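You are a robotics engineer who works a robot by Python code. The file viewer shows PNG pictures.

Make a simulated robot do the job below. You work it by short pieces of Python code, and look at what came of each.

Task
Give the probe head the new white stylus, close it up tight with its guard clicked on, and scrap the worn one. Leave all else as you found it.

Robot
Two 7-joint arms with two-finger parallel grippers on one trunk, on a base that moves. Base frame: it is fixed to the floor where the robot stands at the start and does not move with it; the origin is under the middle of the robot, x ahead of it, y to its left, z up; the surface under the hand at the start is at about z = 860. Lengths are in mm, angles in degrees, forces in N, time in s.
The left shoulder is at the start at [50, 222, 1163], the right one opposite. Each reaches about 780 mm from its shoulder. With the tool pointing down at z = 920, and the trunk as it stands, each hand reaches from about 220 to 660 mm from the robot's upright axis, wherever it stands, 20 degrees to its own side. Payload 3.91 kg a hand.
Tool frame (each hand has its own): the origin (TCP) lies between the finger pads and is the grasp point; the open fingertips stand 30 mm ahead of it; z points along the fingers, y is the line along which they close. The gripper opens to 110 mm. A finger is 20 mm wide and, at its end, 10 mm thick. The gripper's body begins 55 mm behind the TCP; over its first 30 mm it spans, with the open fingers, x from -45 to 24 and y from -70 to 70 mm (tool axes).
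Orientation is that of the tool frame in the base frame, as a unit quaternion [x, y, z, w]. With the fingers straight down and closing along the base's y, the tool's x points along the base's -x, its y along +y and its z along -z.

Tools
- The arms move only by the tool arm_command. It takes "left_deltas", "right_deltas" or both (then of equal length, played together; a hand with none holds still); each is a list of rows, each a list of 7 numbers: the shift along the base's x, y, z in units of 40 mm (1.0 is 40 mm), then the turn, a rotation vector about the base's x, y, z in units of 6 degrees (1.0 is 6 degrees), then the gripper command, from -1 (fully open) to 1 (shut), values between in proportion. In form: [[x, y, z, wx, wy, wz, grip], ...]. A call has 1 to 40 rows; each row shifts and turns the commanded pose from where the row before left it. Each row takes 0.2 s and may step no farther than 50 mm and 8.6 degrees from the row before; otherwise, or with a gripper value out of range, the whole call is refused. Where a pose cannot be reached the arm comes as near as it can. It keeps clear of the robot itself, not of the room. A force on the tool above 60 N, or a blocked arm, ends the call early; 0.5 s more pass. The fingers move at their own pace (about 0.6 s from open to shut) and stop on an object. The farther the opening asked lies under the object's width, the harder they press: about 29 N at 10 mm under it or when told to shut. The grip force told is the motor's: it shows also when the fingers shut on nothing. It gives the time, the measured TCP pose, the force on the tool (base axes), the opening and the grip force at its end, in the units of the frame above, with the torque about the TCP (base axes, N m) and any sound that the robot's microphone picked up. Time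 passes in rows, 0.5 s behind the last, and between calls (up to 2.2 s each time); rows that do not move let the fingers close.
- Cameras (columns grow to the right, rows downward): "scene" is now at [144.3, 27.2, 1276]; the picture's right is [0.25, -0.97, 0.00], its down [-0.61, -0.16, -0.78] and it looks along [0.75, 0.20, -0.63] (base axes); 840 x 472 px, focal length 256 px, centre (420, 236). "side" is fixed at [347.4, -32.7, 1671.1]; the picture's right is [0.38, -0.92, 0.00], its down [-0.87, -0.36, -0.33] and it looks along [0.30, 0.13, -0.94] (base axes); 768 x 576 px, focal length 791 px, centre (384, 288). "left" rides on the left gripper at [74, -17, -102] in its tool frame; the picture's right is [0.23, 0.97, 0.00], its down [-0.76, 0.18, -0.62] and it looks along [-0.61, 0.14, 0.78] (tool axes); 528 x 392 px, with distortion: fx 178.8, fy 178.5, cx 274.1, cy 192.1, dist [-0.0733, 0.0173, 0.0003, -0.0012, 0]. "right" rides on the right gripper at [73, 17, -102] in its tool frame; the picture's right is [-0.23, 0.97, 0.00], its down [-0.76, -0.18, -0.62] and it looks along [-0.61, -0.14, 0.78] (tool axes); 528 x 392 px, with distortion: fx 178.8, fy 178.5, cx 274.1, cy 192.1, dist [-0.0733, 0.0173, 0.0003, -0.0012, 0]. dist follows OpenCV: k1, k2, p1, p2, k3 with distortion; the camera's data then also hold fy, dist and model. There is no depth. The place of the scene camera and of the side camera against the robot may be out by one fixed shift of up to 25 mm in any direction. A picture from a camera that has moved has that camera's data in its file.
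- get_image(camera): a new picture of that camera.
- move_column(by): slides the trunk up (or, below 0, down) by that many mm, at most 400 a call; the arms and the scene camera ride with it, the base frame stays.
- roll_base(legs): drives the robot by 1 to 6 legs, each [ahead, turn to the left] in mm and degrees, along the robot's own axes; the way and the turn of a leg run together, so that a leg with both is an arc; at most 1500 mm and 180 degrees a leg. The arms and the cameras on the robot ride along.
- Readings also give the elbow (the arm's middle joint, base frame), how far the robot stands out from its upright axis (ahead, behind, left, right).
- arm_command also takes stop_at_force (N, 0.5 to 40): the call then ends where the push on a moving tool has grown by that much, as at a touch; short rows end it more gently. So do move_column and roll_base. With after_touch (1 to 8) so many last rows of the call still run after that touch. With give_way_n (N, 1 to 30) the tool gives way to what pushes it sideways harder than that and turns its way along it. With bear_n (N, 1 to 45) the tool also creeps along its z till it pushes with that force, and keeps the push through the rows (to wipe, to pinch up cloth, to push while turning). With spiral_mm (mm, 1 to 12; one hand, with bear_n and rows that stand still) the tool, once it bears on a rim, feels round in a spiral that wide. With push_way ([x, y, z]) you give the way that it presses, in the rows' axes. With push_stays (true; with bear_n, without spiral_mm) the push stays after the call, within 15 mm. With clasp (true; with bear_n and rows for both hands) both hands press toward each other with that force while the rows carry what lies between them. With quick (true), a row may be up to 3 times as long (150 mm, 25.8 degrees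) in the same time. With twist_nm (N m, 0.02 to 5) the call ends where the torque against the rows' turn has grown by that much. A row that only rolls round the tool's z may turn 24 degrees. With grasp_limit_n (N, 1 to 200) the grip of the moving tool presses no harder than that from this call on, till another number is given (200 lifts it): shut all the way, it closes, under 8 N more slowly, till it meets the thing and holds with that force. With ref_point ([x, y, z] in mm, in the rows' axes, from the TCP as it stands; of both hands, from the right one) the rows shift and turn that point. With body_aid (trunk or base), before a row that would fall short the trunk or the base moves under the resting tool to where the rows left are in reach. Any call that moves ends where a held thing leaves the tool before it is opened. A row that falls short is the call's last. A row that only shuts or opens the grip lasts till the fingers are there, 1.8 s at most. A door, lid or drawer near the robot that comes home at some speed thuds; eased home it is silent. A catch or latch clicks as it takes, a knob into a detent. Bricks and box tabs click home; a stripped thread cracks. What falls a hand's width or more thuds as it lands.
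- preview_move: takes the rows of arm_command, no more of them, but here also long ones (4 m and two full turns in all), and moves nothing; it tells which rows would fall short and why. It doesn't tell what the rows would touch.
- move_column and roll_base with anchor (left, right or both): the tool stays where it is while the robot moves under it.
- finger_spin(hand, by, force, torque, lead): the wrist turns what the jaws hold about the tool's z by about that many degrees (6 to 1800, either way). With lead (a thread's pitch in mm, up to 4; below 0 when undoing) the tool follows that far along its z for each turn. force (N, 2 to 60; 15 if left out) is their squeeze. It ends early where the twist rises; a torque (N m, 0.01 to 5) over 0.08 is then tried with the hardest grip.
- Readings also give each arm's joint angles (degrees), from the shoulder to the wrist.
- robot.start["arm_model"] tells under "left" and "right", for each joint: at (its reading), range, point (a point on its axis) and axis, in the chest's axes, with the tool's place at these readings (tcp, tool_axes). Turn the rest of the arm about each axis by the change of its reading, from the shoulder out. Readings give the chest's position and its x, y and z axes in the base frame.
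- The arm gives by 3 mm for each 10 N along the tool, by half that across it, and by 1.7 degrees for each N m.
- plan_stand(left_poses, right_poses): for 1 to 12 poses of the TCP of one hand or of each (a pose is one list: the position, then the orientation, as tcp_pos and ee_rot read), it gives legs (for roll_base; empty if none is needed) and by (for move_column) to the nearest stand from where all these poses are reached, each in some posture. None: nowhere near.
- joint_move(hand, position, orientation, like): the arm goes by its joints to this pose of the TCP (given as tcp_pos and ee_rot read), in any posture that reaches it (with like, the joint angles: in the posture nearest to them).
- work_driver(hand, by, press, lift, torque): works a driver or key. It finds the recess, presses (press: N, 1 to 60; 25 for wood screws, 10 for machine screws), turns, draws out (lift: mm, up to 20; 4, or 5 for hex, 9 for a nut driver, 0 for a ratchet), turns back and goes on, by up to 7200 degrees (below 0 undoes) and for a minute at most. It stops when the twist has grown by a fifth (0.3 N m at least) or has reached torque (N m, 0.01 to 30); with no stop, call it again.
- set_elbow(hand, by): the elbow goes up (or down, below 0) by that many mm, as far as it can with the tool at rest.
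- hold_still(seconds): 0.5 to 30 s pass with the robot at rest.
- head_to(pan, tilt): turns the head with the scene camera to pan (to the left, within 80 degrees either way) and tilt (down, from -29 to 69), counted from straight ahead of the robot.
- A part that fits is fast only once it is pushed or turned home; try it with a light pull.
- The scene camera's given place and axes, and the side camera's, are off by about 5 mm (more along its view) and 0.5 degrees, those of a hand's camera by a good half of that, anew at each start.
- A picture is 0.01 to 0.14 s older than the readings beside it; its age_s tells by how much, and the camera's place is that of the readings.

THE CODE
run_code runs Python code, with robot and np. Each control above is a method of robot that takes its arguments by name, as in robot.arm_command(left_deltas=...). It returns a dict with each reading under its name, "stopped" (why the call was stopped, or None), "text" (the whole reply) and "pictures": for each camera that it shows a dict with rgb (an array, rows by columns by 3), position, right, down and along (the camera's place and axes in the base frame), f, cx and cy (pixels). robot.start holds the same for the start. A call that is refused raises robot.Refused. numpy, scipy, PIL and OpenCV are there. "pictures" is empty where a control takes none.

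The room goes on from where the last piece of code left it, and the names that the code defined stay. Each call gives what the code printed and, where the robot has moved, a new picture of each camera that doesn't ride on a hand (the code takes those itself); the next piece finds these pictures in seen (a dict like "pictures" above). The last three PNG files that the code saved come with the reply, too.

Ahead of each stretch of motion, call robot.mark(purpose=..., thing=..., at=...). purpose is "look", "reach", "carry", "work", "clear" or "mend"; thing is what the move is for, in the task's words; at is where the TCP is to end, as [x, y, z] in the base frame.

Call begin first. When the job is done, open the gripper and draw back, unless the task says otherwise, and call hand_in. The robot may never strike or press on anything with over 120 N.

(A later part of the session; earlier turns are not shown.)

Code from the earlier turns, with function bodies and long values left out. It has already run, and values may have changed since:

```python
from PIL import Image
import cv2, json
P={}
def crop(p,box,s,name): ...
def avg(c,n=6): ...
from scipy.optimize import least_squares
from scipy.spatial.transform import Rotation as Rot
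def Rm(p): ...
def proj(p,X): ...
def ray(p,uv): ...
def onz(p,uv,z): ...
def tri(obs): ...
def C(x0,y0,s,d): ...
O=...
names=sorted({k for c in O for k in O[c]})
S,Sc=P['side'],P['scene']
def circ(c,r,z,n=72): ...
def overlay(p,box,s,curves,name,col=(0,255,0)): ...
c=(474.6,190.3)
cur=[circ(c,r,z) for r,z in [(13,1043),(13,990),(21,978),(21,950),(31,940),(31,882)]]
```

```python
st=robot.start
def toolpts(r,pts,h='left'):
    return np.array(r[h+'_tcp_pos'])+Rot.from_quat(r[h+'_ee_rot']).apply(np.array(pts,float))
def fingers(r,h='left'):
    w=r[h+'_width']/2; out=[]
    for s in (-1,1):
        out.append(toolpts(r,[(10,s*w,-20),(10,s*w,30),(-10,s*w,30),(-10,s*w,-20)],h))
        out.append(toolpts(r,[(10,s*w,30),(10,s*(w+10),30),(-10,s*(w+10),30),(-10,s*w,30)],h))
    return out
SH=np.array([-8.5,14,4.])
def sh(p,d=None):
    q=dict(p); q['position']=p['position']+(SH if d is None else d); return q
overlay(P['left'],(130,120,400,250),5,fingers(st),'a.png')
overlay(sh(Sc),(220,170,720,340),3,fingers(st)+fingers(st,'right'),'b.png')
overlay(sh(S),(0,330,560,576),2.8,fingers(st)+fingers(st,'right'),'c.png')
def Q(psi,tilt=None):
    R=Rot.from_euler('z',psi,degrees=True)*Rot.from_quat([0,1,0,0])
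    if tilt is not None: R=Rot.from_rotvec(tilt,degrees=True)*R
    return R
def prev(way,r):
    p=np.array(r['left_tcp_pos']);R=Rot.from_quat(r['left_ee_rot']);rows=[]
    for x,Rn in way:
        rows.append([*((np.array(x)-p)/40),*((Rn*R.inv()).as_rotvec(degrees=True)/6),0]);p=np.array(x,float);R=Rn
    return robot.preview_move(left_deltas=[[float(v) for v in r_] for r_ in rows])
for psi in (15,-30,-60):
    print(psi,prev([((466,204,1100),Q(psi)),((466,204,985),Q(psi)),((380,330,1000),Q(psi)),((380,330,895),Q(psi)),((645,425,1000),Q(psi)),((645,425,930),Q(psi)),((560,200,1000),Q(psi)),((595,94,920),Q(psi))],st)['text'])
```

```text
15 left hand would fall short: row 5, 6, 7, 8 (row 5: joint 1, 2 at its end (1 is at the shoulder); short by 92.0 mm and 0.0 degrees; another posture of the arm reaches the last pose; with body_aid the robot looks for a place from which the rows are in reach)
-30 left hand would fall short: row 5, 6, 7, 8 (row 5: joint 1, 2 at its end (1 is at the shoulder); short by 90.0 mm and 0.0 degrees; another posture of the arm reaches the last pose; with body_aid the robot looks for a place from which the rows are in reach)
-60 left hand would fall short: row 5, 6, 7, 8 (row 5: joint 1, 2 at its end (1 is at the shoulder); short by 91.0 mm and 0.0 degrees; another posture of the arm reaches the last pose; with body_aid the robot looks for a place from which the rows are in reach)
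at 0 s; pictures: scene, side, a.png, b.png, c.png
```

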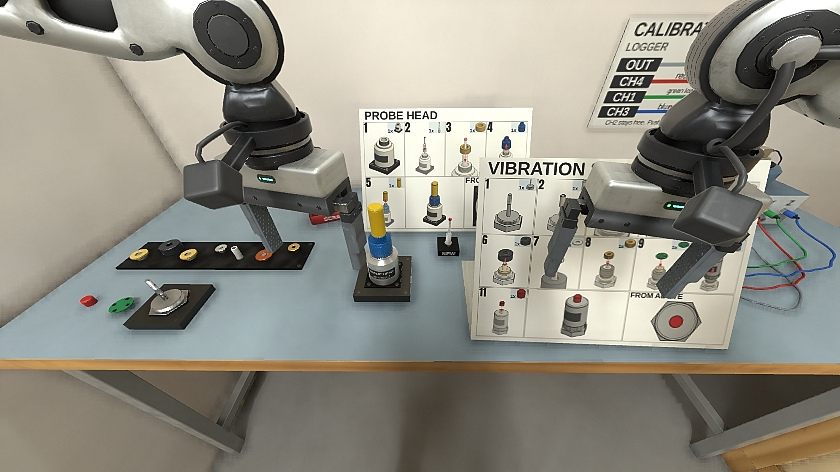

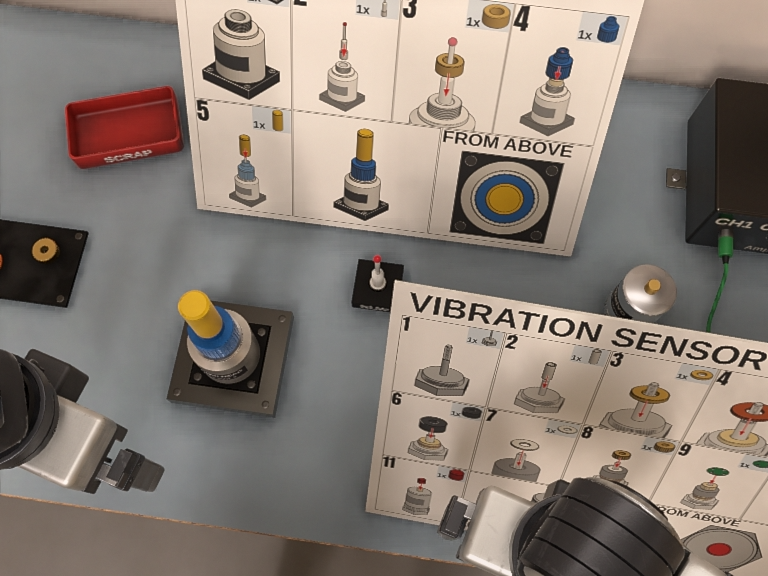

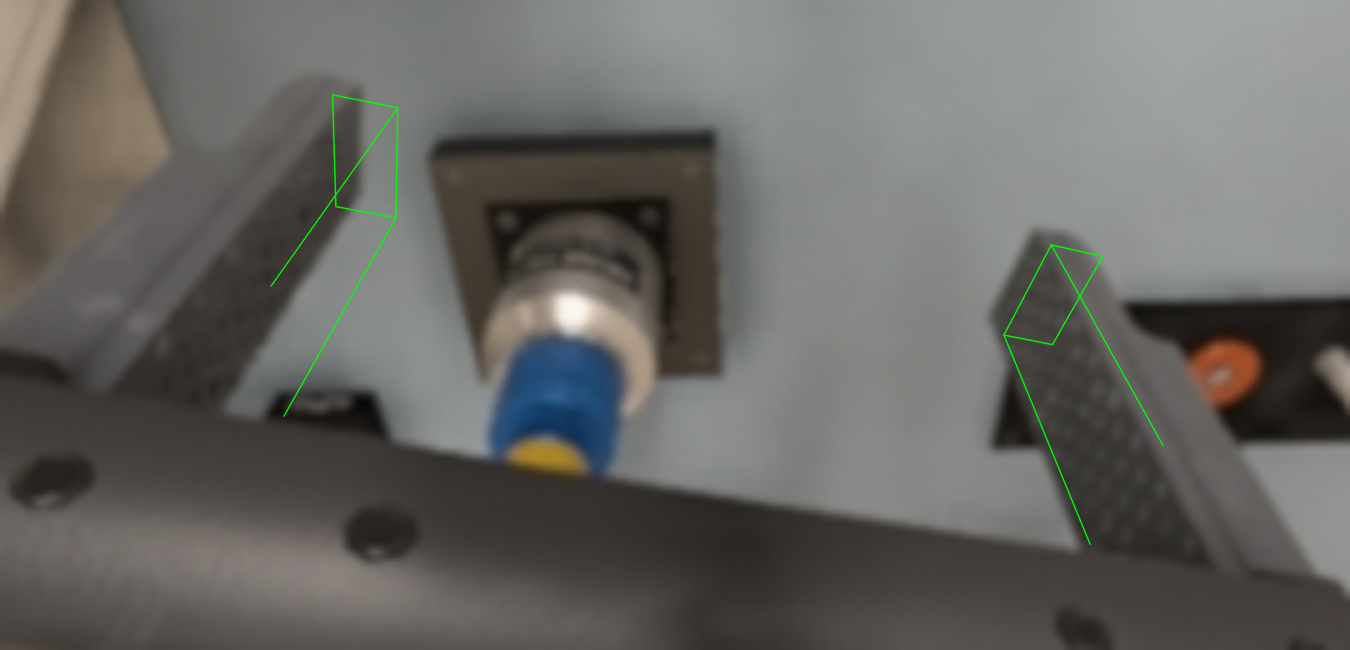

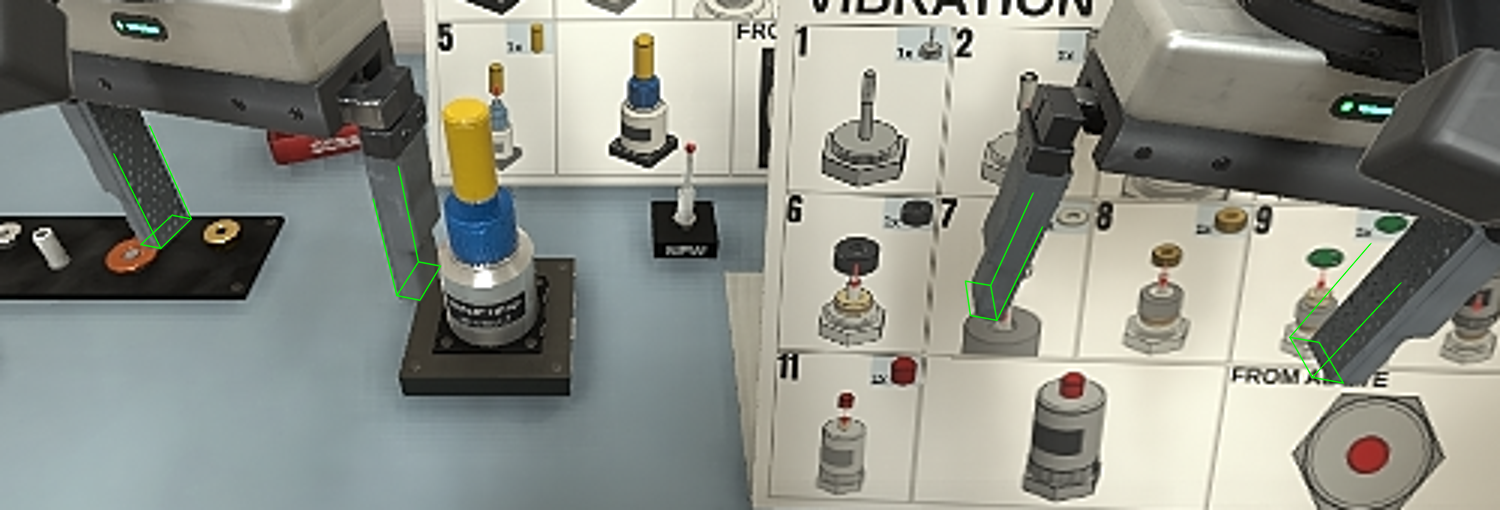

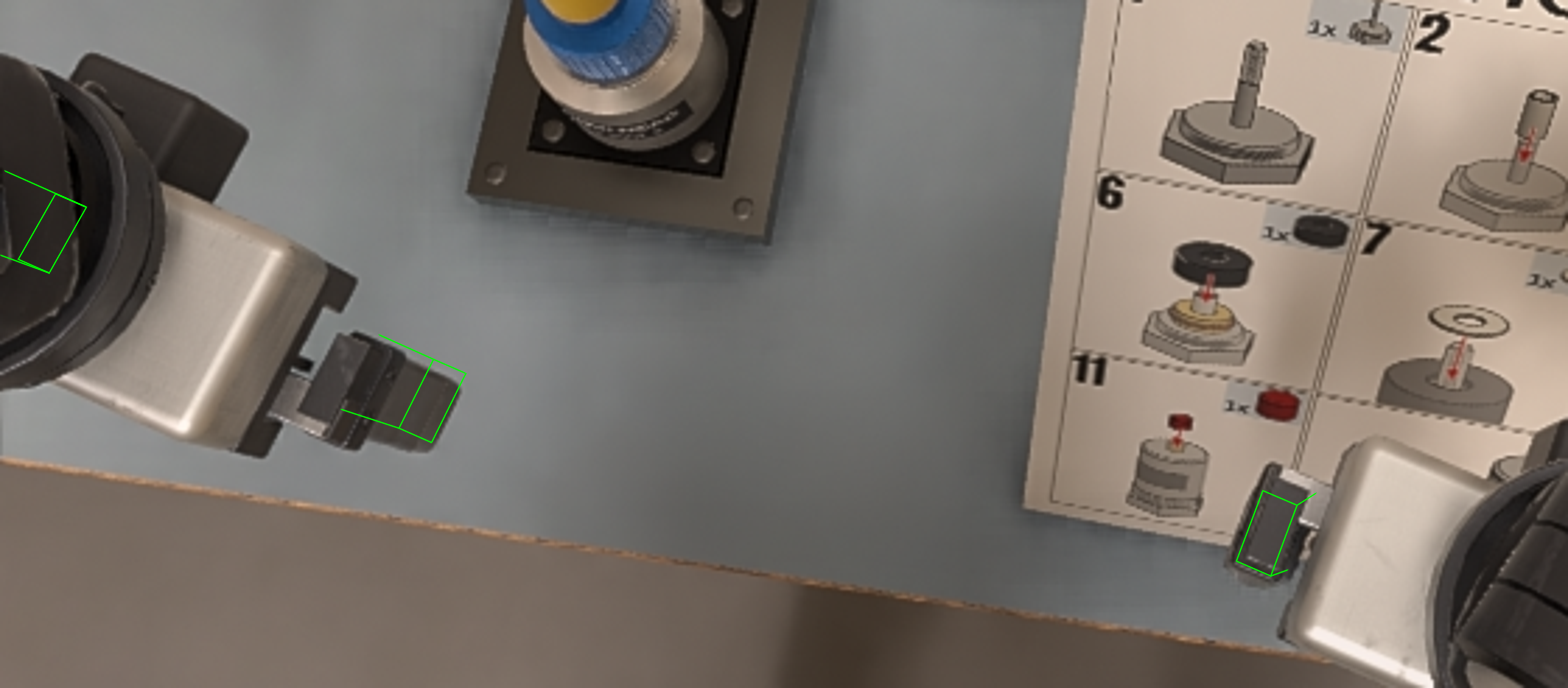

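```python
crop(P['right'],(170,125,390,225),6,'a.png')
crop(P['left'],(175,125,365,215),8,'b.png')
im=Image.new('RGB',(1600,400))
for i,b in enumerate([(255,220),(340,240),(530,250),(640,270)]):
    im.paste(Image.fromarray(Sc['rgb']).crop((b[0],b[1],b[0]+40,b[1]+40)).resize((400,400),Image.BICUBIC),(400*i,0))
im.save('c.png')
```

```text
at 0 s; pictures: a.png, b.png, c.png
```

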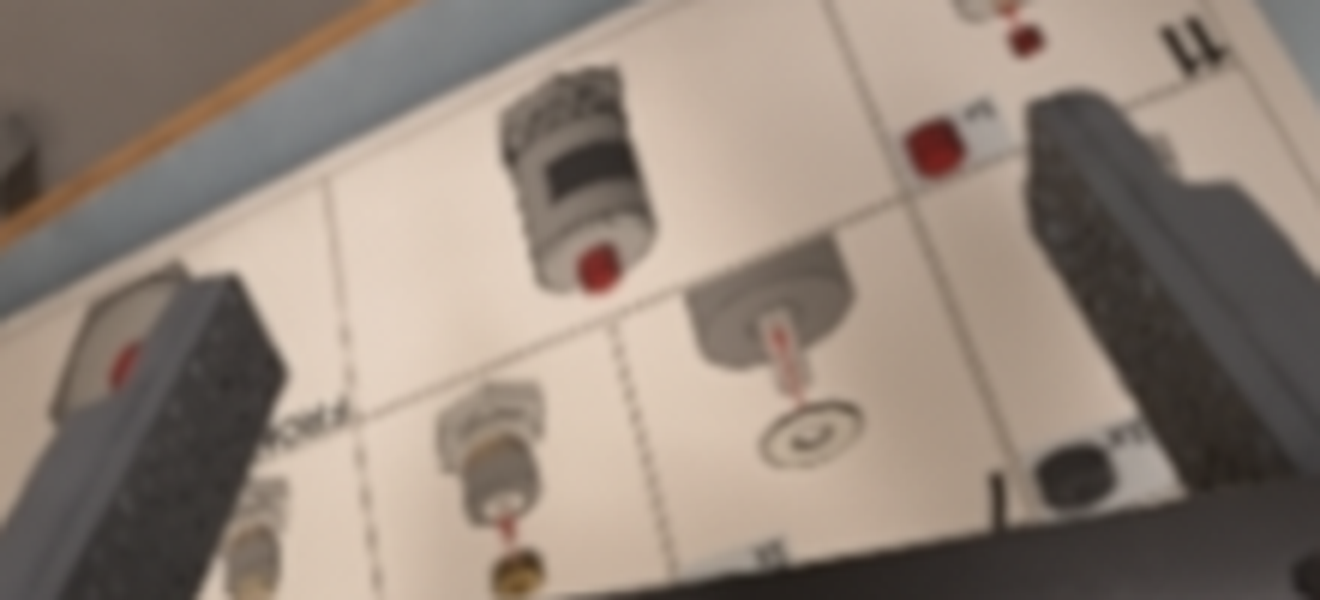

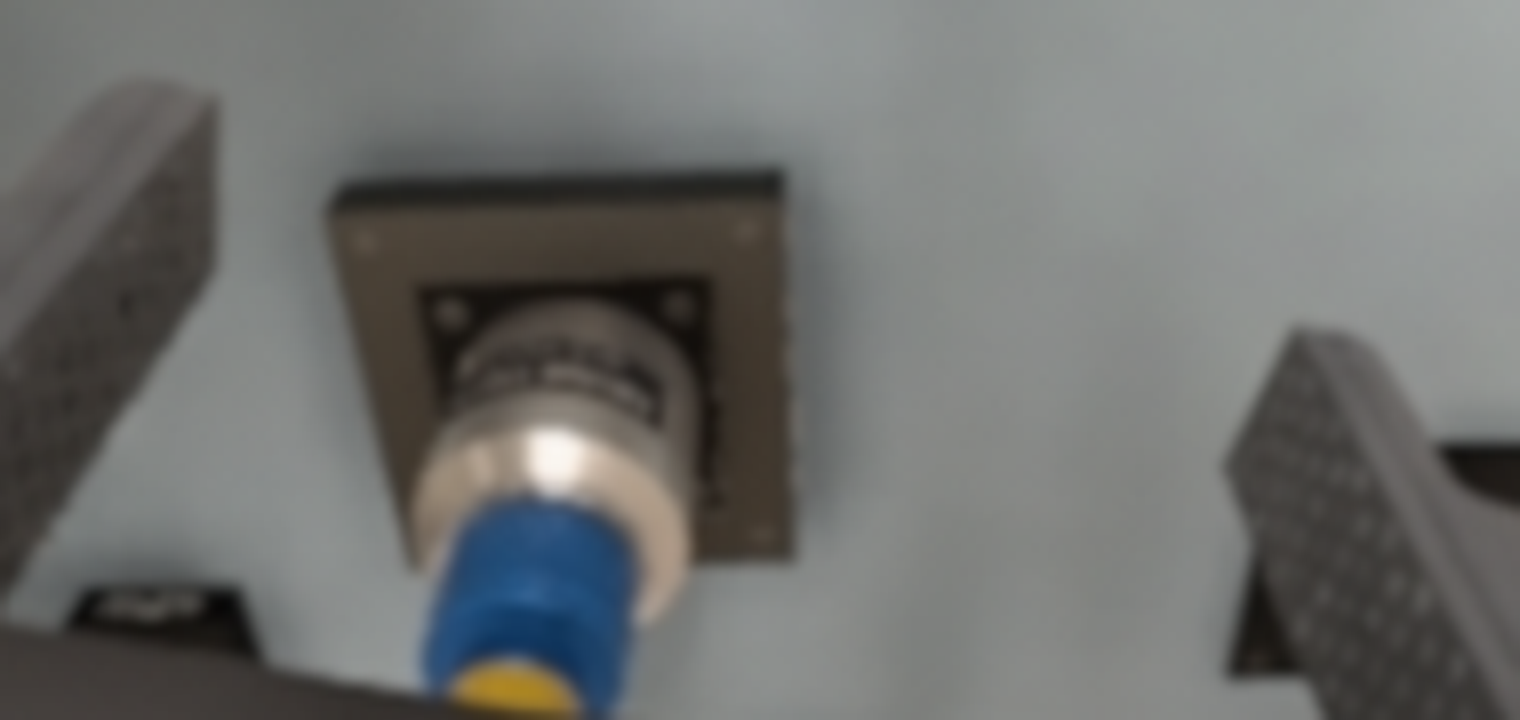

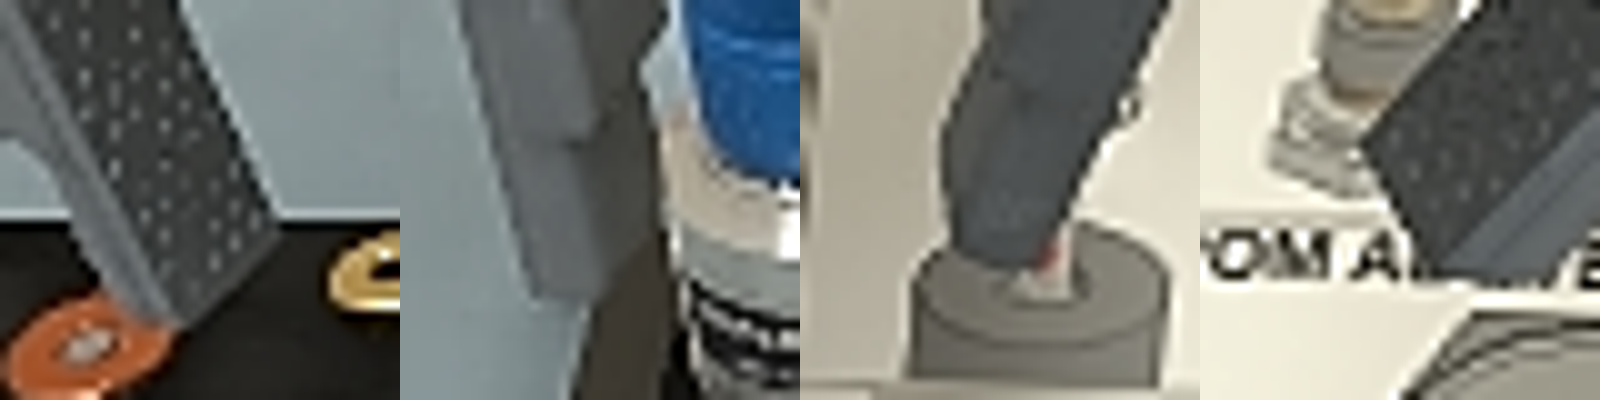

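```python
# views: (camera name, picture, readings, {point:uv})
def tip(h,sx,sy): return ('tip',h,sx,sy)
O['left'].update(C(175,125,8,{tip('left',1,-1):(220,97),tip('left',-1,-1):(216,272),tip('left',1,1):(1295,325),tip('left',-1,1):(1222,467)}))
O['right'].update(C(170,125,6,{tip('right',1,-1):(235,273),tip('right',-1,-1):(290,376),tip('right',1,1):(1028,101),tip('right',-1,1):(1029,224)}))
O['scene'].update({tip('left',-1,1):np.array([283.2,243.0]),tip('left',1,1):np.array([273.2,253.2]),tip('right',-1,-1):np.array([656.0,284.2]),tip('right',1,-1):np.array([663.0,297.5])})
V=[(c,P[c],st,O[c]) for c in O]
CAM=['side','scene','left','right']
CAL={c:np.zeros(6) for c in CAM}; CAL['sh']=SH.copy()
def cal(c,p,K=None):
    K=K or CAL
    q=dict(p);R=Rm(p);e=K[c]
    q['position']=np.array(p['position'])+R.T@e[:3]+(K['sh'] if c in('side','scene') else 0)
    R2=Rot.from_rotvec(e[3:],degrees=True).as_matrix()@R
    q['right'],q['down'],q['along']=R2; return q
EXTRA=[]
def bundle(verbose=True):
    global CAL,PTS
    cnt={}
    for c,p,r,o in V:
        for k in o:
            if isinstance(k,str): cnt.setdefault(k,[]).append((cal(c,p),o[k]))
    nm=[k for k in cnt if len(cnt[k])>1]
    x0=np.r_[np.concatenate([CAL[c] for c in CAM]),CAL['sh'],0,0,0,np.concatenate([tri(cnt[k])[0] for k in nm])]
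    def un(x):
        K={c:x[6*i:6*i+6] for i,c in enumerate(CAM)};K['sh']=x[24:27];K['f']=x[27:30]
        return K,dict(zip(nm,x[30:].reshape(-1,3)))
    def res(x,show=False):
        K,X=un(x);out=[K['sh']/15,K['f']/0.5]
        for c in CAM:
            out.append(K[c]/(np.array([3,3,5,.35,.35,.35])*(1 if c in('side','scene') else .65)))
        for c,p,r,o in V:
            q=cal(c,p,K);es=[]
            for k,uv in o.items():
                if isinstance(k,str):
                    if k not in X: continue
                    Y=X[k]
                else:
                    _,h,sx,sy=k;f=K['f'];Y=toolpts(r,[(sx*(10+f[0]),sy*(r[h+'_width']/2+f[1]),30+f[2])],h)[0]
                e=proj(q,Y)-uv;out.append(e/0.35);es.append(e)
            if show: print(c,'rms',np.sqrt(np.mean(np.square(es))).round(2),'max',np.abs(es).max().round(2))
        for g in (['NL','NR','FR'],['sNL','sNR','sFR'],['NLb','NRb','bNLb','bNRb']):
            z=np.array([X[k][2] for k in g]);out.append((z-z.mean())/0.5)
        out.append(((X['sNL']+X['sFR'])/2-X['top'])[:2]/0.7)
        for f in EXTRA: out.append(np.atleast_1d(f(X)))
        return np.concatenate(out)
    s=least_squares(res,x0);CAL,PTS=un(s.x);res(s.x,verbose)
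    cov=np.linalg.inv(s.jac.T@s.jac);sd=np.sqrt(np.diag(cov))[30:].reshape(-1,3)
    if verbose:
        print(CAL)
        for i,k in enumerate(nm): print(k,PTS[k],sd[i])
bundle()
```

```text
side rms 0.17 max 0.51
scene rms 0.16 max 0.4
left rms 0.25 max 0.6
right rms 0.23 max 0.64
{'side': array([-0.08,  1.01,  0.98, -0.15,  0.15,  0.16]), 'scene': array([-0.6 , -1.1 ,  0.35,  0.3 ,  0.4 ,  0.04]), 'left': array([ 4.2 ,  2.3 ,  2.42,  0.28,  0.03, -0.01]), 'right': array([-0.64, -2.31,  2.39, -0.32,  0.19, -0.15]), 'sh': array([-4.77, 13.54,  2.71]), 'f': array([-0.44,  0.54, -0.09])}
NL [403.38 246.5  878.08] [1.01 0.77 1.81]
NR [430.7  140.8  877.78] [1.04 0.5  1.77]
FR [536.98 168.49 878.23] [1.37 0.63 1.82]
NRb [431.1  140.57 860.18] [1.06 0.53 1.89]
sNL [413.73 240.23 877.97] [1.04 0.75 1.87]
sNR [436.93 151.59 877.99] [1.09 0.53 1.85]
sFR [526.06 174.81 878.02] [1.35 0.65 1.9 ]
iNL [435.85 227.42 880.93] [1.09 0.75 1.86]
iNR [449.81 173.24 880.87] [1.1  0.59 1.8 ]
iFR [503.98 187.5  881.43] [1.3  0.82 2.13]
top [ 469.89  207.65 1045.82] [1.2  0.7  1.39]
ball [601.11  97.53 948.65] [1.73 0.62 2.14]
bNLb [571.3  115.07 860.28] [1.54 0.62 1.96]
bFL [618.78 127.56 876.47] [1.87 0.77 2.67]
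bFR [631.05  79.64 876.91] [1.95 0.71 2.67]
NLb [403.64 246.29 860.1 ] [1.07 0.89 1.93]
bNRb [584.35  67.78 860.14] [1.9  0.79 1.98]
at 0 s; pictures: none, as the robot has not moved
```

```python
Sk,Sck=cal('side',S),cal('scene',Sc)
AX=np.array([469.9,207.6])
cur=[circ(AX,r,z) for r,z in [(13,1044),(13,988),(21,976),(21,944),(30,937),(30,880)]]
overlay(Sk,(150,270,310,430),7,cur,'a.png'); overlay(Sck,(350,195,420,305),10,cur,'b.png')
for n,a in dict(t1=(66,101),t2=(174,86),t3=(183,141),t4=(72,160)).items(): print(n,onz(Sk,a,888))
for n,a in dict(probeBL=(197,208),probeBR=(572,256),stripNR=(67,306),stripFR=(88,231),edge1=(0,494),edge2=(400,553),trayb=(80,168)).items(): print(n,onz(Sk,a,860))
print(onz(Sck,(60+1262/5,200+124/5),860))
print(tri([(Sk,np.array((395,280))),(Sck,np.array((479.5,157.5)))]))
for psi in (15,-30,-60,-75):
    print(psi,prev([((470,208,1100),Q(psi)),((470,208,985),Q(psi)),((560,200,1000),Q(psi)),((601,97,1000),Q(psi)),((601,97,915),Q(psi))],st)['text'])
for t in (15,25,35):
    print(t,prev([((470,208,1100),Q(-30)),((470,208,985),Q(-30)),((655,430,960),Q(-30,tilt=np.array([0.33,-0.94,0])*t))],st)['text'])
q=[float(v) for v in Q(-45).as_quat()]
print(robot.plan_stand(left_poses=[[470,208,1100]+q,[470,208,985]+q,[601,97,915]+q,[660,435,940]+q,[390,340,892]+q])['text'])
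```

```text
t1 [664.17 512.   888.  ]
t2 [729.67 407.05 888.  ]
t3 [669.62 364.08 888.  ]
t4 [600.57 467.16 888.  ]
probeBL [611.13 323.44 860.  ]
probeBR [718.78 -85.15 860.  ]
stripNR [453.2  399.76 860.  ]
stripFR [538.99 422.89 860.  ]
edge1 [255.57 361.2  860.  ]
edge2 [358.05 -28.18 860.  ]
trayb [604.33 470.79 860.  ]
[604.03 470.86 860.  ]
(array([ 528.33,   51.41, 1123.05]), [array([-0.82, -0.39]), array([0.43, 0.11])])
15 left hand would fall short: row 3, 4, 5 (row 3: joint 1, 2 at its end (1 is at the shoulder); short by 47.0 mm and 0.0 degrees; another posture of the arm reaches the last pose; with body_aid the robot looks for a place from which the rows are in reach)
-30 left hand would fall short: row 3, 4, 5 (row 3: joint 1, 2 at its end (1 is at the shoulder); short by 47.0 mm and 0.0 degrees; another posture of the arm reaches the last pose; with body_aid the robot looks for a place from which the rows are in reach)
-60 left hand would fall short: row 3, 4, 5 (row 3: joint 1, 2 at its end (1 is at the shoulder); short by 46.0 mm and 0.0 degrees; another posture of the arm reaches the last pose; with body_aid the robot looks for a place from which the rows are in reach)
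-75 left hand would fall short: row 3, 4, 5 (row 3: joint 1, 2 at its end (1 is at the shoulder); short by 47.0 mm and 0.0 degrees; another posture of the arm reaches the last pose; with body_aid the robot looks for a place from which the rows are in reach)
15 left hand would fall short: row 3 (row 3: joint 1, 2 at its end (1 is at the shoulder); short by 97.0 mm and 4.0 degrees; no clear posture reaches the last pose from here; it does with the base 100.0 mm ahead and 0.0 to the left; it does with the tool turned by [25.0, -15.0, 5.0] degrees about the base axes; with body_aid the robot looks for a place from which the rows are in reach)
25 left hand would fall short: row 3 (row 3: joint 1, 2 at its end (1 is at the shoulder); short by 49.0 mm and 4.0 degrees; another posture of the arm reaches the last pose; with body_aid the robot looks for a place from which the rows are in reach)
35 left hand would fall short: row 3 (row 3: joint 1, 2 at its end (1 is at the shoulder); short by 10.0 mm and 1.0 degrees; another posture of the arm reaches the last pose; with body_aid the robot looks for a place from which the rows are in reach)
legs: [[150.0, 0.0]]
by: 0.0
at 0 s; pictures: scene, side, a.png, b.png
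```

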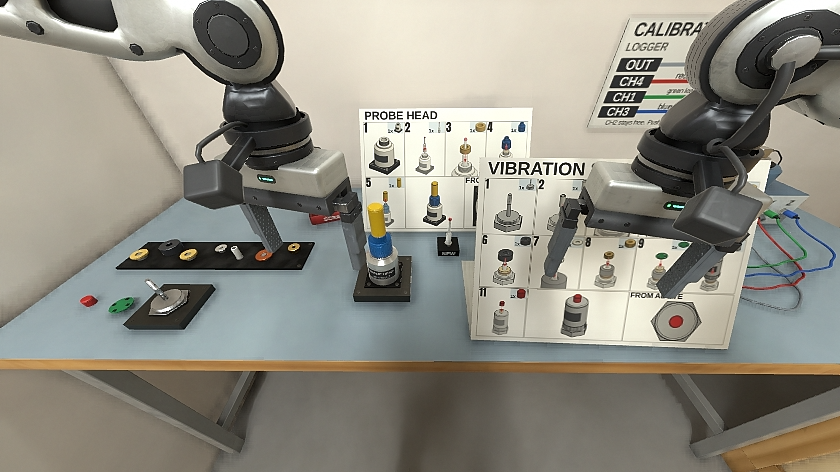

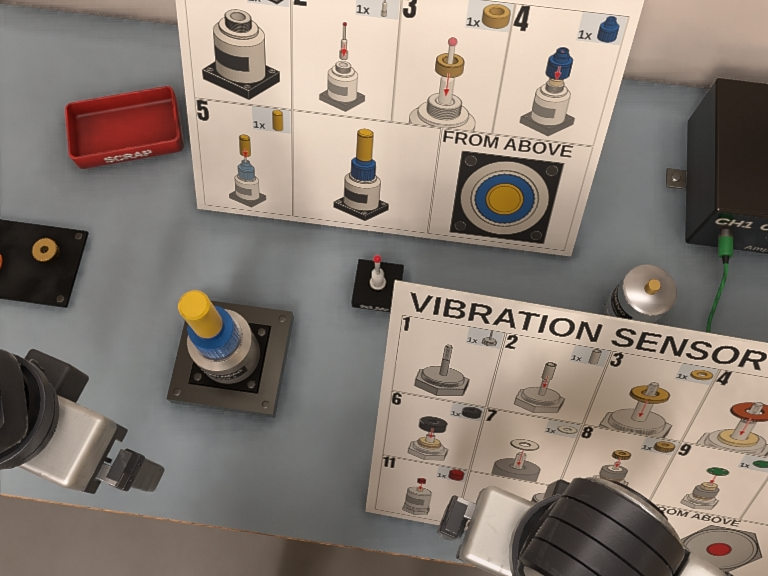

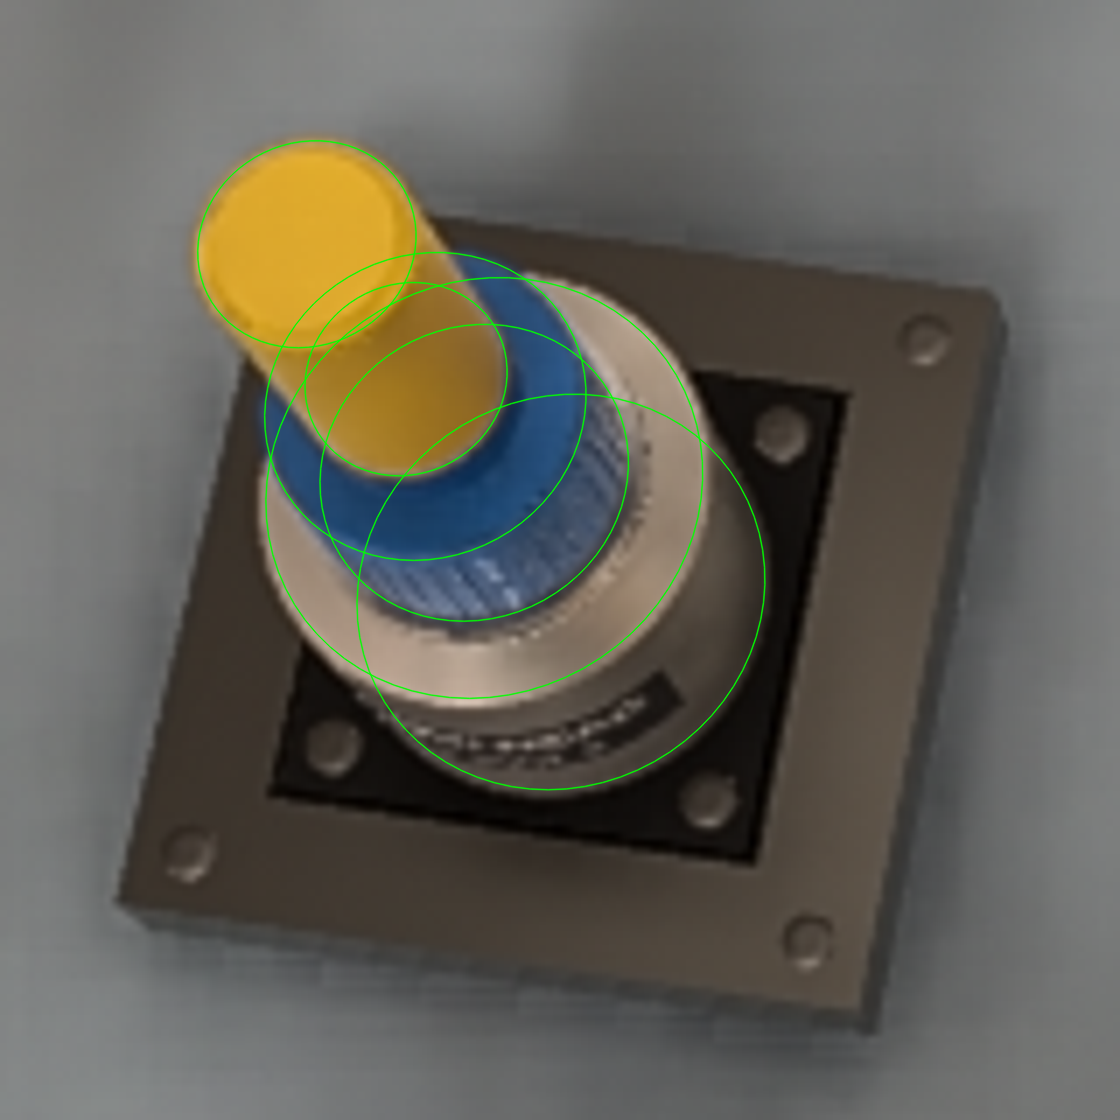

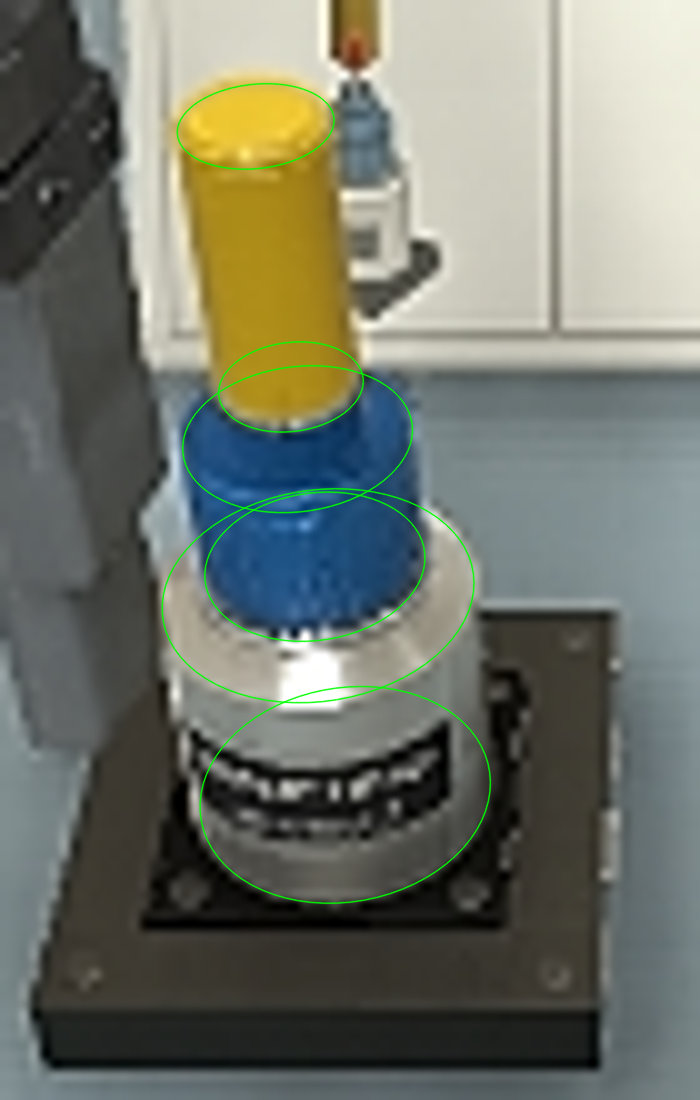

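```python
M=st['arm_model']['left'];AT=np.array(M['at']);RG=np.array(M['range']);PP=np.array(M['point']);AXS=np.array(M['axis']);AXS/=np.linalg.norm(AXS,axis=1)[:,None]
CH=np.array(st['chest position'])
R0=Rot.from_matrix(np.array(M['tool_axes']).T)
def fk(q,ch=CH):
    R=np.eye(3);t=np.zeros(3);pts=[]
    for i in range(7):
        pts.append(R@PP[i]+t+ch)
        Ri=Rot.from_rotvec(AXS[i]*np.radians(q[i]-AT[i])).as_matrix()
        t=t+R@(PP[i]-Ri@PP[i]);R=R@Ri
    return R@np.array(M['tcp'])+t+ch,Rot.from_matrix(R)*R0,np.array(pts)
def ik(x,R,q0,fix=None):
    def f(q):
        p,r,_=fk(q);o=np.r_[p-x,(r*R.inv()).as_rotvec(degrees=True)*3,(q-q0)*0.003]
        if fix: o=np.r_[o,(q[fix[0]]-fix[1])*1]
        return o
    s=least_squares(f,np.clip(q0,RG[:,0]+1,RG[:,1]-1),bounds=(RG[:,0],RG[:,1]));return s.x,np.linalg.norm(s.fun[:6])
for psi in (10,-40):
  for j1 in (70,85,100,115,130):
    for seed in ([j1,35,-85,90,100,-90,50],[j1,35,-85,90,-80,90,-110]):
        q,e=ik(np.array([470,207.6,1105]),Q(psi),np.array(seed,float),(0,j1))
        path=np.array([fk(AT+(q-AT)*s)[0] for s in np.linspace(0,1,11)])
        lin=path[0]+np.linspace(0,1,11)[:,None]*(path[-1]-path[0])
        print(psi,q.round(),round(e,1),'minz',path[:,2].min().round(),'dev',np.linalg.norm(path-lin,axis=1).max().round(),'mid',path[5].round(),'late',path[9].round(),'elbow',fk(q)[2][3].round())
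```

```text
10 [  87.   40.  -61.   93.   89. -115.   61.] 7.8 minz 1051.0 dev 166.0 mid [ 370.  380. 1070.] late [ 456.  246. 1074.] elbow [ 290.  402. 1159.]
10 [  87.   40.  -61.   93.  -91.  115. -118.] 7.8 minz 1086.0 dev 285.0 mid [ 469.  320. 1323.] late [ 446.  177. 1103.] elbow [ 290.  402. 1159.]
10 [  89.   40.  -64.   91.   90. -115.   61.] 2.0 minz 1051.0 dev 167.0 mid [ 371.  380. 1069.] late [ 456.  244. 1076.] elbow [ 291.  400. 1169.]
10 [  89.   40.  -64.   91.  -90.  115. -119.] 2.0 minz 1086.0 dev 286.0 mid [ 473.  324. 1322.] late [ 446.  175. 1105.] elbow [ 291.  400. 1169.]
10 [ 100.   42.  -79.   91.   98. -107.   61.] 0.0 minz 1052.0 dev 160.0 mid [ 373.  368. 1066.] late [ 456.  233. 1078.] elbow [ 281.  408. 1207.]
10 [ 100.   42.  -79.   91.  -82.  107. -119.] 0.0 minz 1086.0 dev 283.0 mid [ 487.  335. 1309.] late [ 446.  164. 1108.] elbow [ 281.  408. 1207.]
10 [ 115.   42. -101.   91.  108.  -96.   58.] 0.0 minz 1052.0 dev 147.0 mid [ 378.  346. 1061.] late [ 454.  214. 1077.] elbow [ 265.  408. 1258.]
10 [ 115.   42. -101.   91.  -72.   96. -122.] 0.0 minz 1086.0 dev 275.0 mid [ 507.  346. 1284.] late [ 448.  145. 1110.] elbow [ 265.  408. 1258.]
10 [ 130.   37. -123.   91.  121.  -84.   53.] 0.0 minz 1048.0 dev 129.0 mid [ 385.  309. 1054.] late [ 451.  187. 1072.] elbow [ 247.  390. 1313.]
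10 [ 130.   37. -123.   91.  -59.   84. -127.] 0.0 minz 1086.0 dev 261.0 mid [ 529.  343. 1246.] late [ 451.  119. 1106.] elbow [ 247.  390. 1313.]
-40 [  87.   40.  -61.   93.   89. -115.   11.] 7.8 minz 1051.0 dev 166.0 mid [ 370.  380. 1070.] late [ 456.  246. 1074.] elbow [ 290.  402. 1159.]
-40 [  87.   40.  -61.   93.  -91.  115. -169.] 7.8 minz 1086.0 dev 285.0 mid [ 469.  320. 1323.] late [ 446.  177. 1103.] elbow [ 290.  402. 1159.]
-40 [  89.   40.  -64.   91.   90. -115.   11.] 2.0 minz 1051.0 dev 167.0 mid [ 371.  380. 1069.] late [ 456.  244. 1076.] elbow [ 291.  400. 1169.]
-40 [  89.   40.  -64.   91.  -90.  115. -169.] 2.0 minz 1086.0 dev 286.0 mid [ 473.  324. 1322.] late [ 446.  175. 1105.] elbow [ 291.  400. 1169.]
-40 [ 100.   42.  -79.   91.   98. -107.   11.] 0.0 minz 1052.0 dev 160.0 mid [ 373.  368. 1066.] late [ 456.  233. 1078.] elbow [ 281.  408. 1207.]
-40 [ 100.   42.  -79.   91.  -82.  107. -169.] 0.0 minz 1086.0 dev 283.0 mid [ 487.  335. 1309.] late [ 446.  164. 1108.] elbow [ 281.  408. 1207.]
-40 [ 115.   42. -101.   91.  108.  -96.    8.] 0.0 minz 1052.0 dev 147.0 mid [ 378.  346. 1061.] late [ 454.  214. 1077.] elbow [ 265.  408. 1258.]
-40 [ 115.   42. -101.   91.  -72.   96. -172.] 0.0 minz 1086.0 dev 275.0 mid [ 507.  346. 1284.] late [ 448.  145. 1110.] elbow [ 265.  408. 1258.]
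-40 [ 130.   37. -123.   91.  121.  -84.    3.] 0.0 minz 1048.0 dev 129.0 mid [ 385.  309. 1054.] late [ 451.  187. 1072.] elbow [ 247.  390. 1313.]
-40 [ 125.   40. -114.   92.  -65.   88. -172.] 6.5 minz 1086.0 dev 265.0 mid [ 517.  342. 1264.] late [ 446.  128. 1108.] elbow [ 253.  400. 1293.]
at 0 s; pictures: none, as the robot has not moved
```

```python
GP=np.array([(x,y,z) for x in(-10,10) for y in(-65,-55,55,65) for z in(30,0,-30)]+[(x,y,-55) for x in(-45,0,24) for y in(-80,-40,0,40,80)]+[(100,-17,-85)],float)
def clear_guard(p,R):
    X=p+R.apply(GP);dr=np.maximum(np.linalg.norm(X[:,:2]-AX,axis=1)-13,0);dz=np.maximum(X[:,2]-1046,0);return np.hypot(dr,dz).min()
for tgt in [(470,207.6,1150),(470,207.6,1135),(440,212,1140),(420,215,1125)]:
  for j1 in (110,120):
    q,e=ik(np.array(tgt),Q(10),np.array([j1,35,-85,90,100,-90,50.]),(0,j1))
    F=[fk(AT+(q-AT)*s) for s in np.linspace(0,1,41)]
    print(tgt,q.round(),round(e,1),'clear',round(min(clear_guard(f[0],f[1]) for f in F)),'minz',round(min(f[0][2] for f in F)),'miny',round(min(f[0][1] for f in F)),'maxtilt',round(max(np.degrees(np.arccos(-f[1].apply([0,0,1])[2])) for f in F)))
q0=np.array([115,42,-101,91,108,-96,58.])
for x,R in [((470,208,985),Q(10)),((470,208,985),Q(-60)),((601,97,915),Q(-60)),((601,97,960),Q(-60)),((390,340,892),Q(-60)),((390,340,892),Q(10)),((640,430,930),Q(-60,tilt=np.array([0.33,-0.94,0])*35))]:
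    q,e=ik(np.array(x),R,q0);print(x,q.round(),round(e,1),fk(q)[2][3].round())
```

```text
(470, 207.6, 1150) [ 110.   40.  -86.   86.  105. -108.   59.] 0.0 clear 31 minz 1072 miny 208 maxtilt 30
(470, 207.6, 1150) [ 120.   40. -101.   86.  112. -100.   56.] 0.0 clear 30 minz 1070 miny 208 maxtilt 35
(470, 207.6, 1135) [ 110.   41.  -88.   88.  105. -105.   59.] 0.0 clear 21 minz 1066 miny 208 maxtilt 30
(470, 207.6, 1135) [ 120.   40. -103.   88.  112.  -98.   56.] 0.0 clear 22 minz 1064 miny 207 maxtilt 35
(440, 212, 1140) [ 110.   45.  -86.   96.  106. -107.   63.] 0.0 clear 38 minz 1077 miny 212 maxtilt 28
(440, 212, 1140) [ 120.   45.  -99.   96.  112. -100.   61.] 0.0 clear 40 minz 1075 miny 212 maxtilt 32
(420, 215, 1125) [ 110.   49.  -87.  102.  107. -105.   66.] 0.0 clear 44 minz 1074 miny 215 maxtilt 27
(420, 215, 1125) [ 120.   49. -100.  102.  112.  -98.   64.] 0.0 clear 48 minz 1074 miny 214 maxtilt 30
(470, 208, 985) [ 104.   44. -106.   97.   99.  -82.   61.] 0.0 [ 273.  416. 1211.]
(470, 208, 985) [ 102.   45. -104.   97.   98.  -84.   -9.] 0.0 [ 273.  417. 1205.]
(601, 97, 915) [  88.    5. -104.   38.  100.  -80.  -28.] 0.0 [ 349.  231. 1150.]
(601, 97, 960) [  93.    6. -102.   40.  101.  -84.  -27.] 0.0 [ 349.  236. 1174.]
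(390, 340, 892) [  99.   71. -117.  110.   86.  -72.  -21.] 0.0 [ 166.  498. 1172.]
(390, 340, 892) [  98.   71. -116.  110.   86.  -72.   49.] 0.0 [ 165.  498. 1171.]
(640, 430, 930) [  95.   48. -117.   63.   79.  -43.  -34.] 0.0 [ 265.  430. 1174.]
at 0 s; pictures: none, as the robot has not moved
```

```python
def show(r,extra=True):
    R=Rot.from_quat(r['left_ee_rot']);z=R.apply([0,0,1]);x=R.apply([1,0,0])
    print('t',r['t'],'pos',r['left_tcp_pos'],'psi %.1f'%np.degrees(np.arctan2(-x[1],-x[0])),'lean',np.degrees(z[:2]).round(2),'F',r['left_wrist_force'],'M',r['left_moment'],'w',r['left_width'],'gf',r['left_grip_force'],'stop',r['stopped'])
    if extra:
        for l in r['text'].split('\n'):
            if not l.startswith(('right','t:','left_tcp','left_ee','left_wrist_force:','left_moment','left_width','left_grip_force','stands','chest axes','head','trunk','left_elbow')): print('   ',l)
L=lambda a:[float(v) for v in a]
robot.mark(purpose='reach',thing='guard',at=[469.9,207.6,1036])
q,e=ik(np.array([430,213,1130.]),Q(20),np.array([112,45,-88,100,106,-104,70.]),(0,113))
r=robot.joint_move(hand='left',position=[430,213,1130],orientation=L(Q(20).as_quat()),like=L(q));show(r)
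pl=avg('left');crop(pl,(130,90,400,250),5,'a.png')
pl1,r1=pl,r
```

```text
t 5.1 pos [431.3, 212.5, 1129.1] psi 19.8 lean [ 0.02 -0.11] F [0.1, -0.6, -0.2] M [0.01, -0.01, -0.02] w 110.2 gf 0.1 stop None
    left_joint angles: [113.8, 47.2, -91.8, 98.9, 108.7, -102.7, 73.3]
    robot x, y, heading: [4.0, 0.0, -0.1]
    chest position: [1.2, 0.4, 1162.7]
at 5 s; pictures: scene, side, a.png
```

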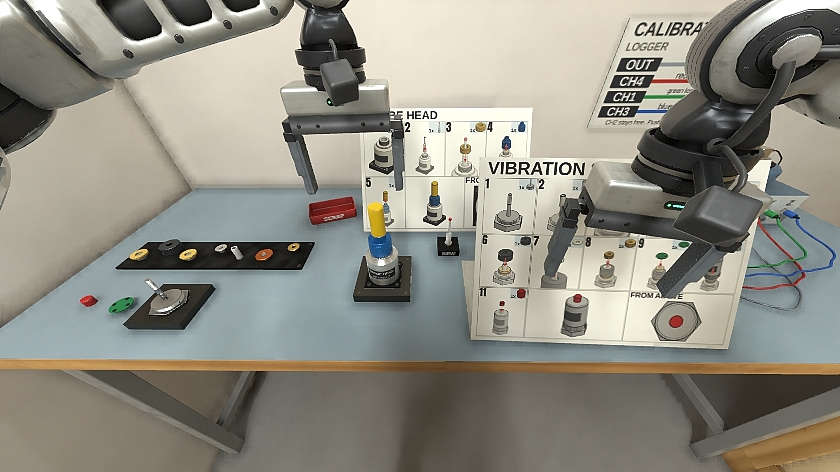

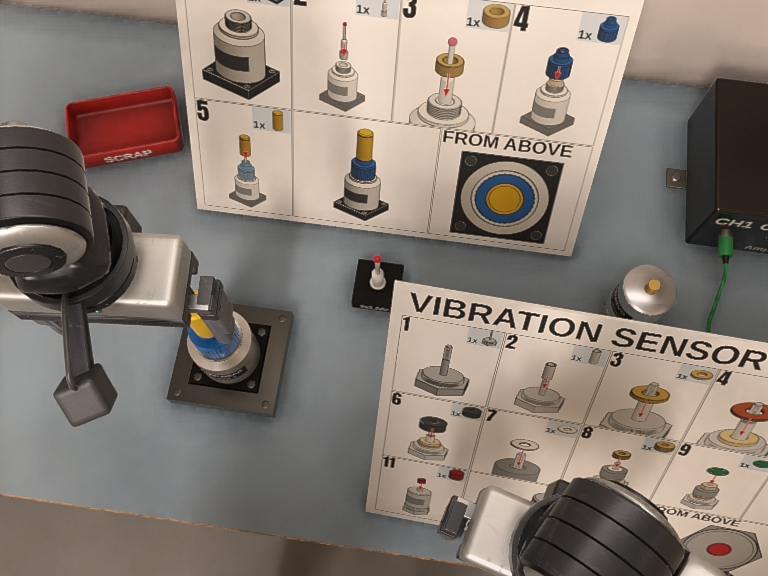

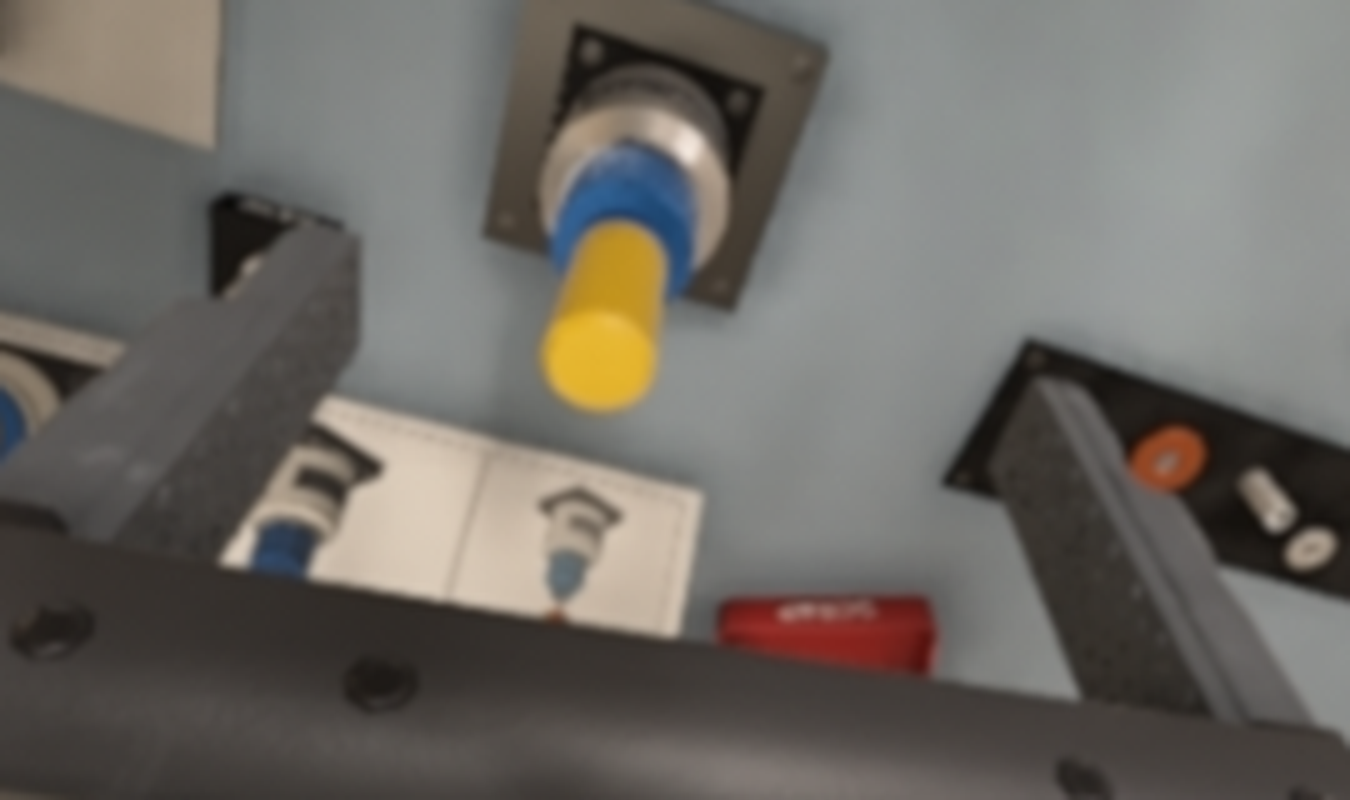

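```python
o=C(130,90,5,dict(NL=(830,48),FR=(482,236),FL=(736,311),sNL=(802,65),sFR=(506,219),iNR=(592,51),iNL=(738,101),top=(598,363)))
k=cal('left',pl1)
for n in o:
    if n in PTS: print(n,proj(k,PTS[n])-o[n])
V.append(('left',pl1,r1,o));bundle()
AX=PTS['top'][:2]
cur=[circ(AX,r_,z) for r_,z in [(13.2,1044),(13.2,990),(21.2,979),(31,937)]]
overlay(cal('left',pl1),(215,80,305,180),10,cur,'a.png')
ps=avg('scene');pd=avg('side')
overlay(cal('scene',ps),(280,130,420,210),10,fingers(r1),'b.png')
overlay(cal('side',pd),(170,260,270,360),10,fingers(r1),'c.png')
for p_,r_ in((P['left'],st),(pl1,r1)):
    R=Rot.from_quat(r_['left_ee_rot']);print(R.inv().apply(p_['position']-r_['left_tcp_pos']),(Rm(p_)@R.as_matrix()).round(4).tolist())
```

```text
NL [-0.35  1.36]
FR [-0.3  0.4]
sNL [-0.85  0.95]
sFR [-0.06  1.02]
iNR [-0.51  0.57]
iNL [-0.45  0.63]
top [-0.69  0.33]
side rms 0.17 max 0.49
scene rms 0.17 max 0.39
left rms 0.25 max 0.72
right rms 0.24 max 0.64
left rms 0.22 max 0.48
{'side': array([-0.62,  0.93,  1.17, -0.11,  0.08,  0.21]), 'scene': array([-0.1 , -1.09,  0.22,  0.15,  0.34,  0.05]), 'left': array([4.84, 2.16, 2.24, 0.33, 0.27, 0.04]), 'right': array([-1.22, -2.12,  2.01, -0.37, -0.01, -0.18]), 'sh': array([-5.55, 14.36,  2.2 ]), 'f': array([-0.41,  0.64, -0.07])}
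NL [401.96 245.18 881.11] [0.61 0.49 1.21]
NR [429.38 140.26 880.56] [0.66 0.41 1.21]
FR [535.07 167.82 881.13] [0.81 0.49 1.26]
NRb [429.76 140.01 863.13] [0.67 0.43 1.27]
sNL [412.32 239.23 880.81] [0.63 0.48 1.31]
sNR [435.54 151.04 880.81] [0.7  0.43 1.3 ]
sFR [524.07 173.96 880.89] [0.79 0.5  1.36]
iNL [434.43 226.42 883.8 ] [0.65 0.5  1.28]
iNR [448.42 172.66 883.44] [0.67 0.44 1.28]
iFR [502.23 186.75 884.22] [0.81 0.71 1.69]
top [ 468.38  207.25 1047.32] [0.7  0.42 1.16]
ball [599.    97.36 951.06] [1.18 0.58 1.82]
bNLb [569.24 114.64 863.34] [0.96 0.57 1.34]
bFL [616.43 127.09 879.57] [1.32 0.71 2.26]
bFR [628.7   79.44 879.97] [1.4  0.68 2.27]
NLb [402.4  245.17 863.18] [0.69 0.66 1.28]
bNRb [582.28  67.55 863.19] [1.43 0.77 1.36]
FL [506.22 272.54 883.46] [1.85 0.93 3.14]
[  74.1   -18.9  -101.91] [[0.2264, 0.974, -0.0033], [-0.7634, 0.1753, -0.6217], [-0.605, 0.1433, 0.7832]]
[  76.77  -16.99 -102.94] [[0.2267, 0.974, 0.0005], [-0.7617, 0.1776, -0.6231], [-0.607, 0.1409, 0.7822]]
at 5 s; pictures: a.png, b.png, c.png
```

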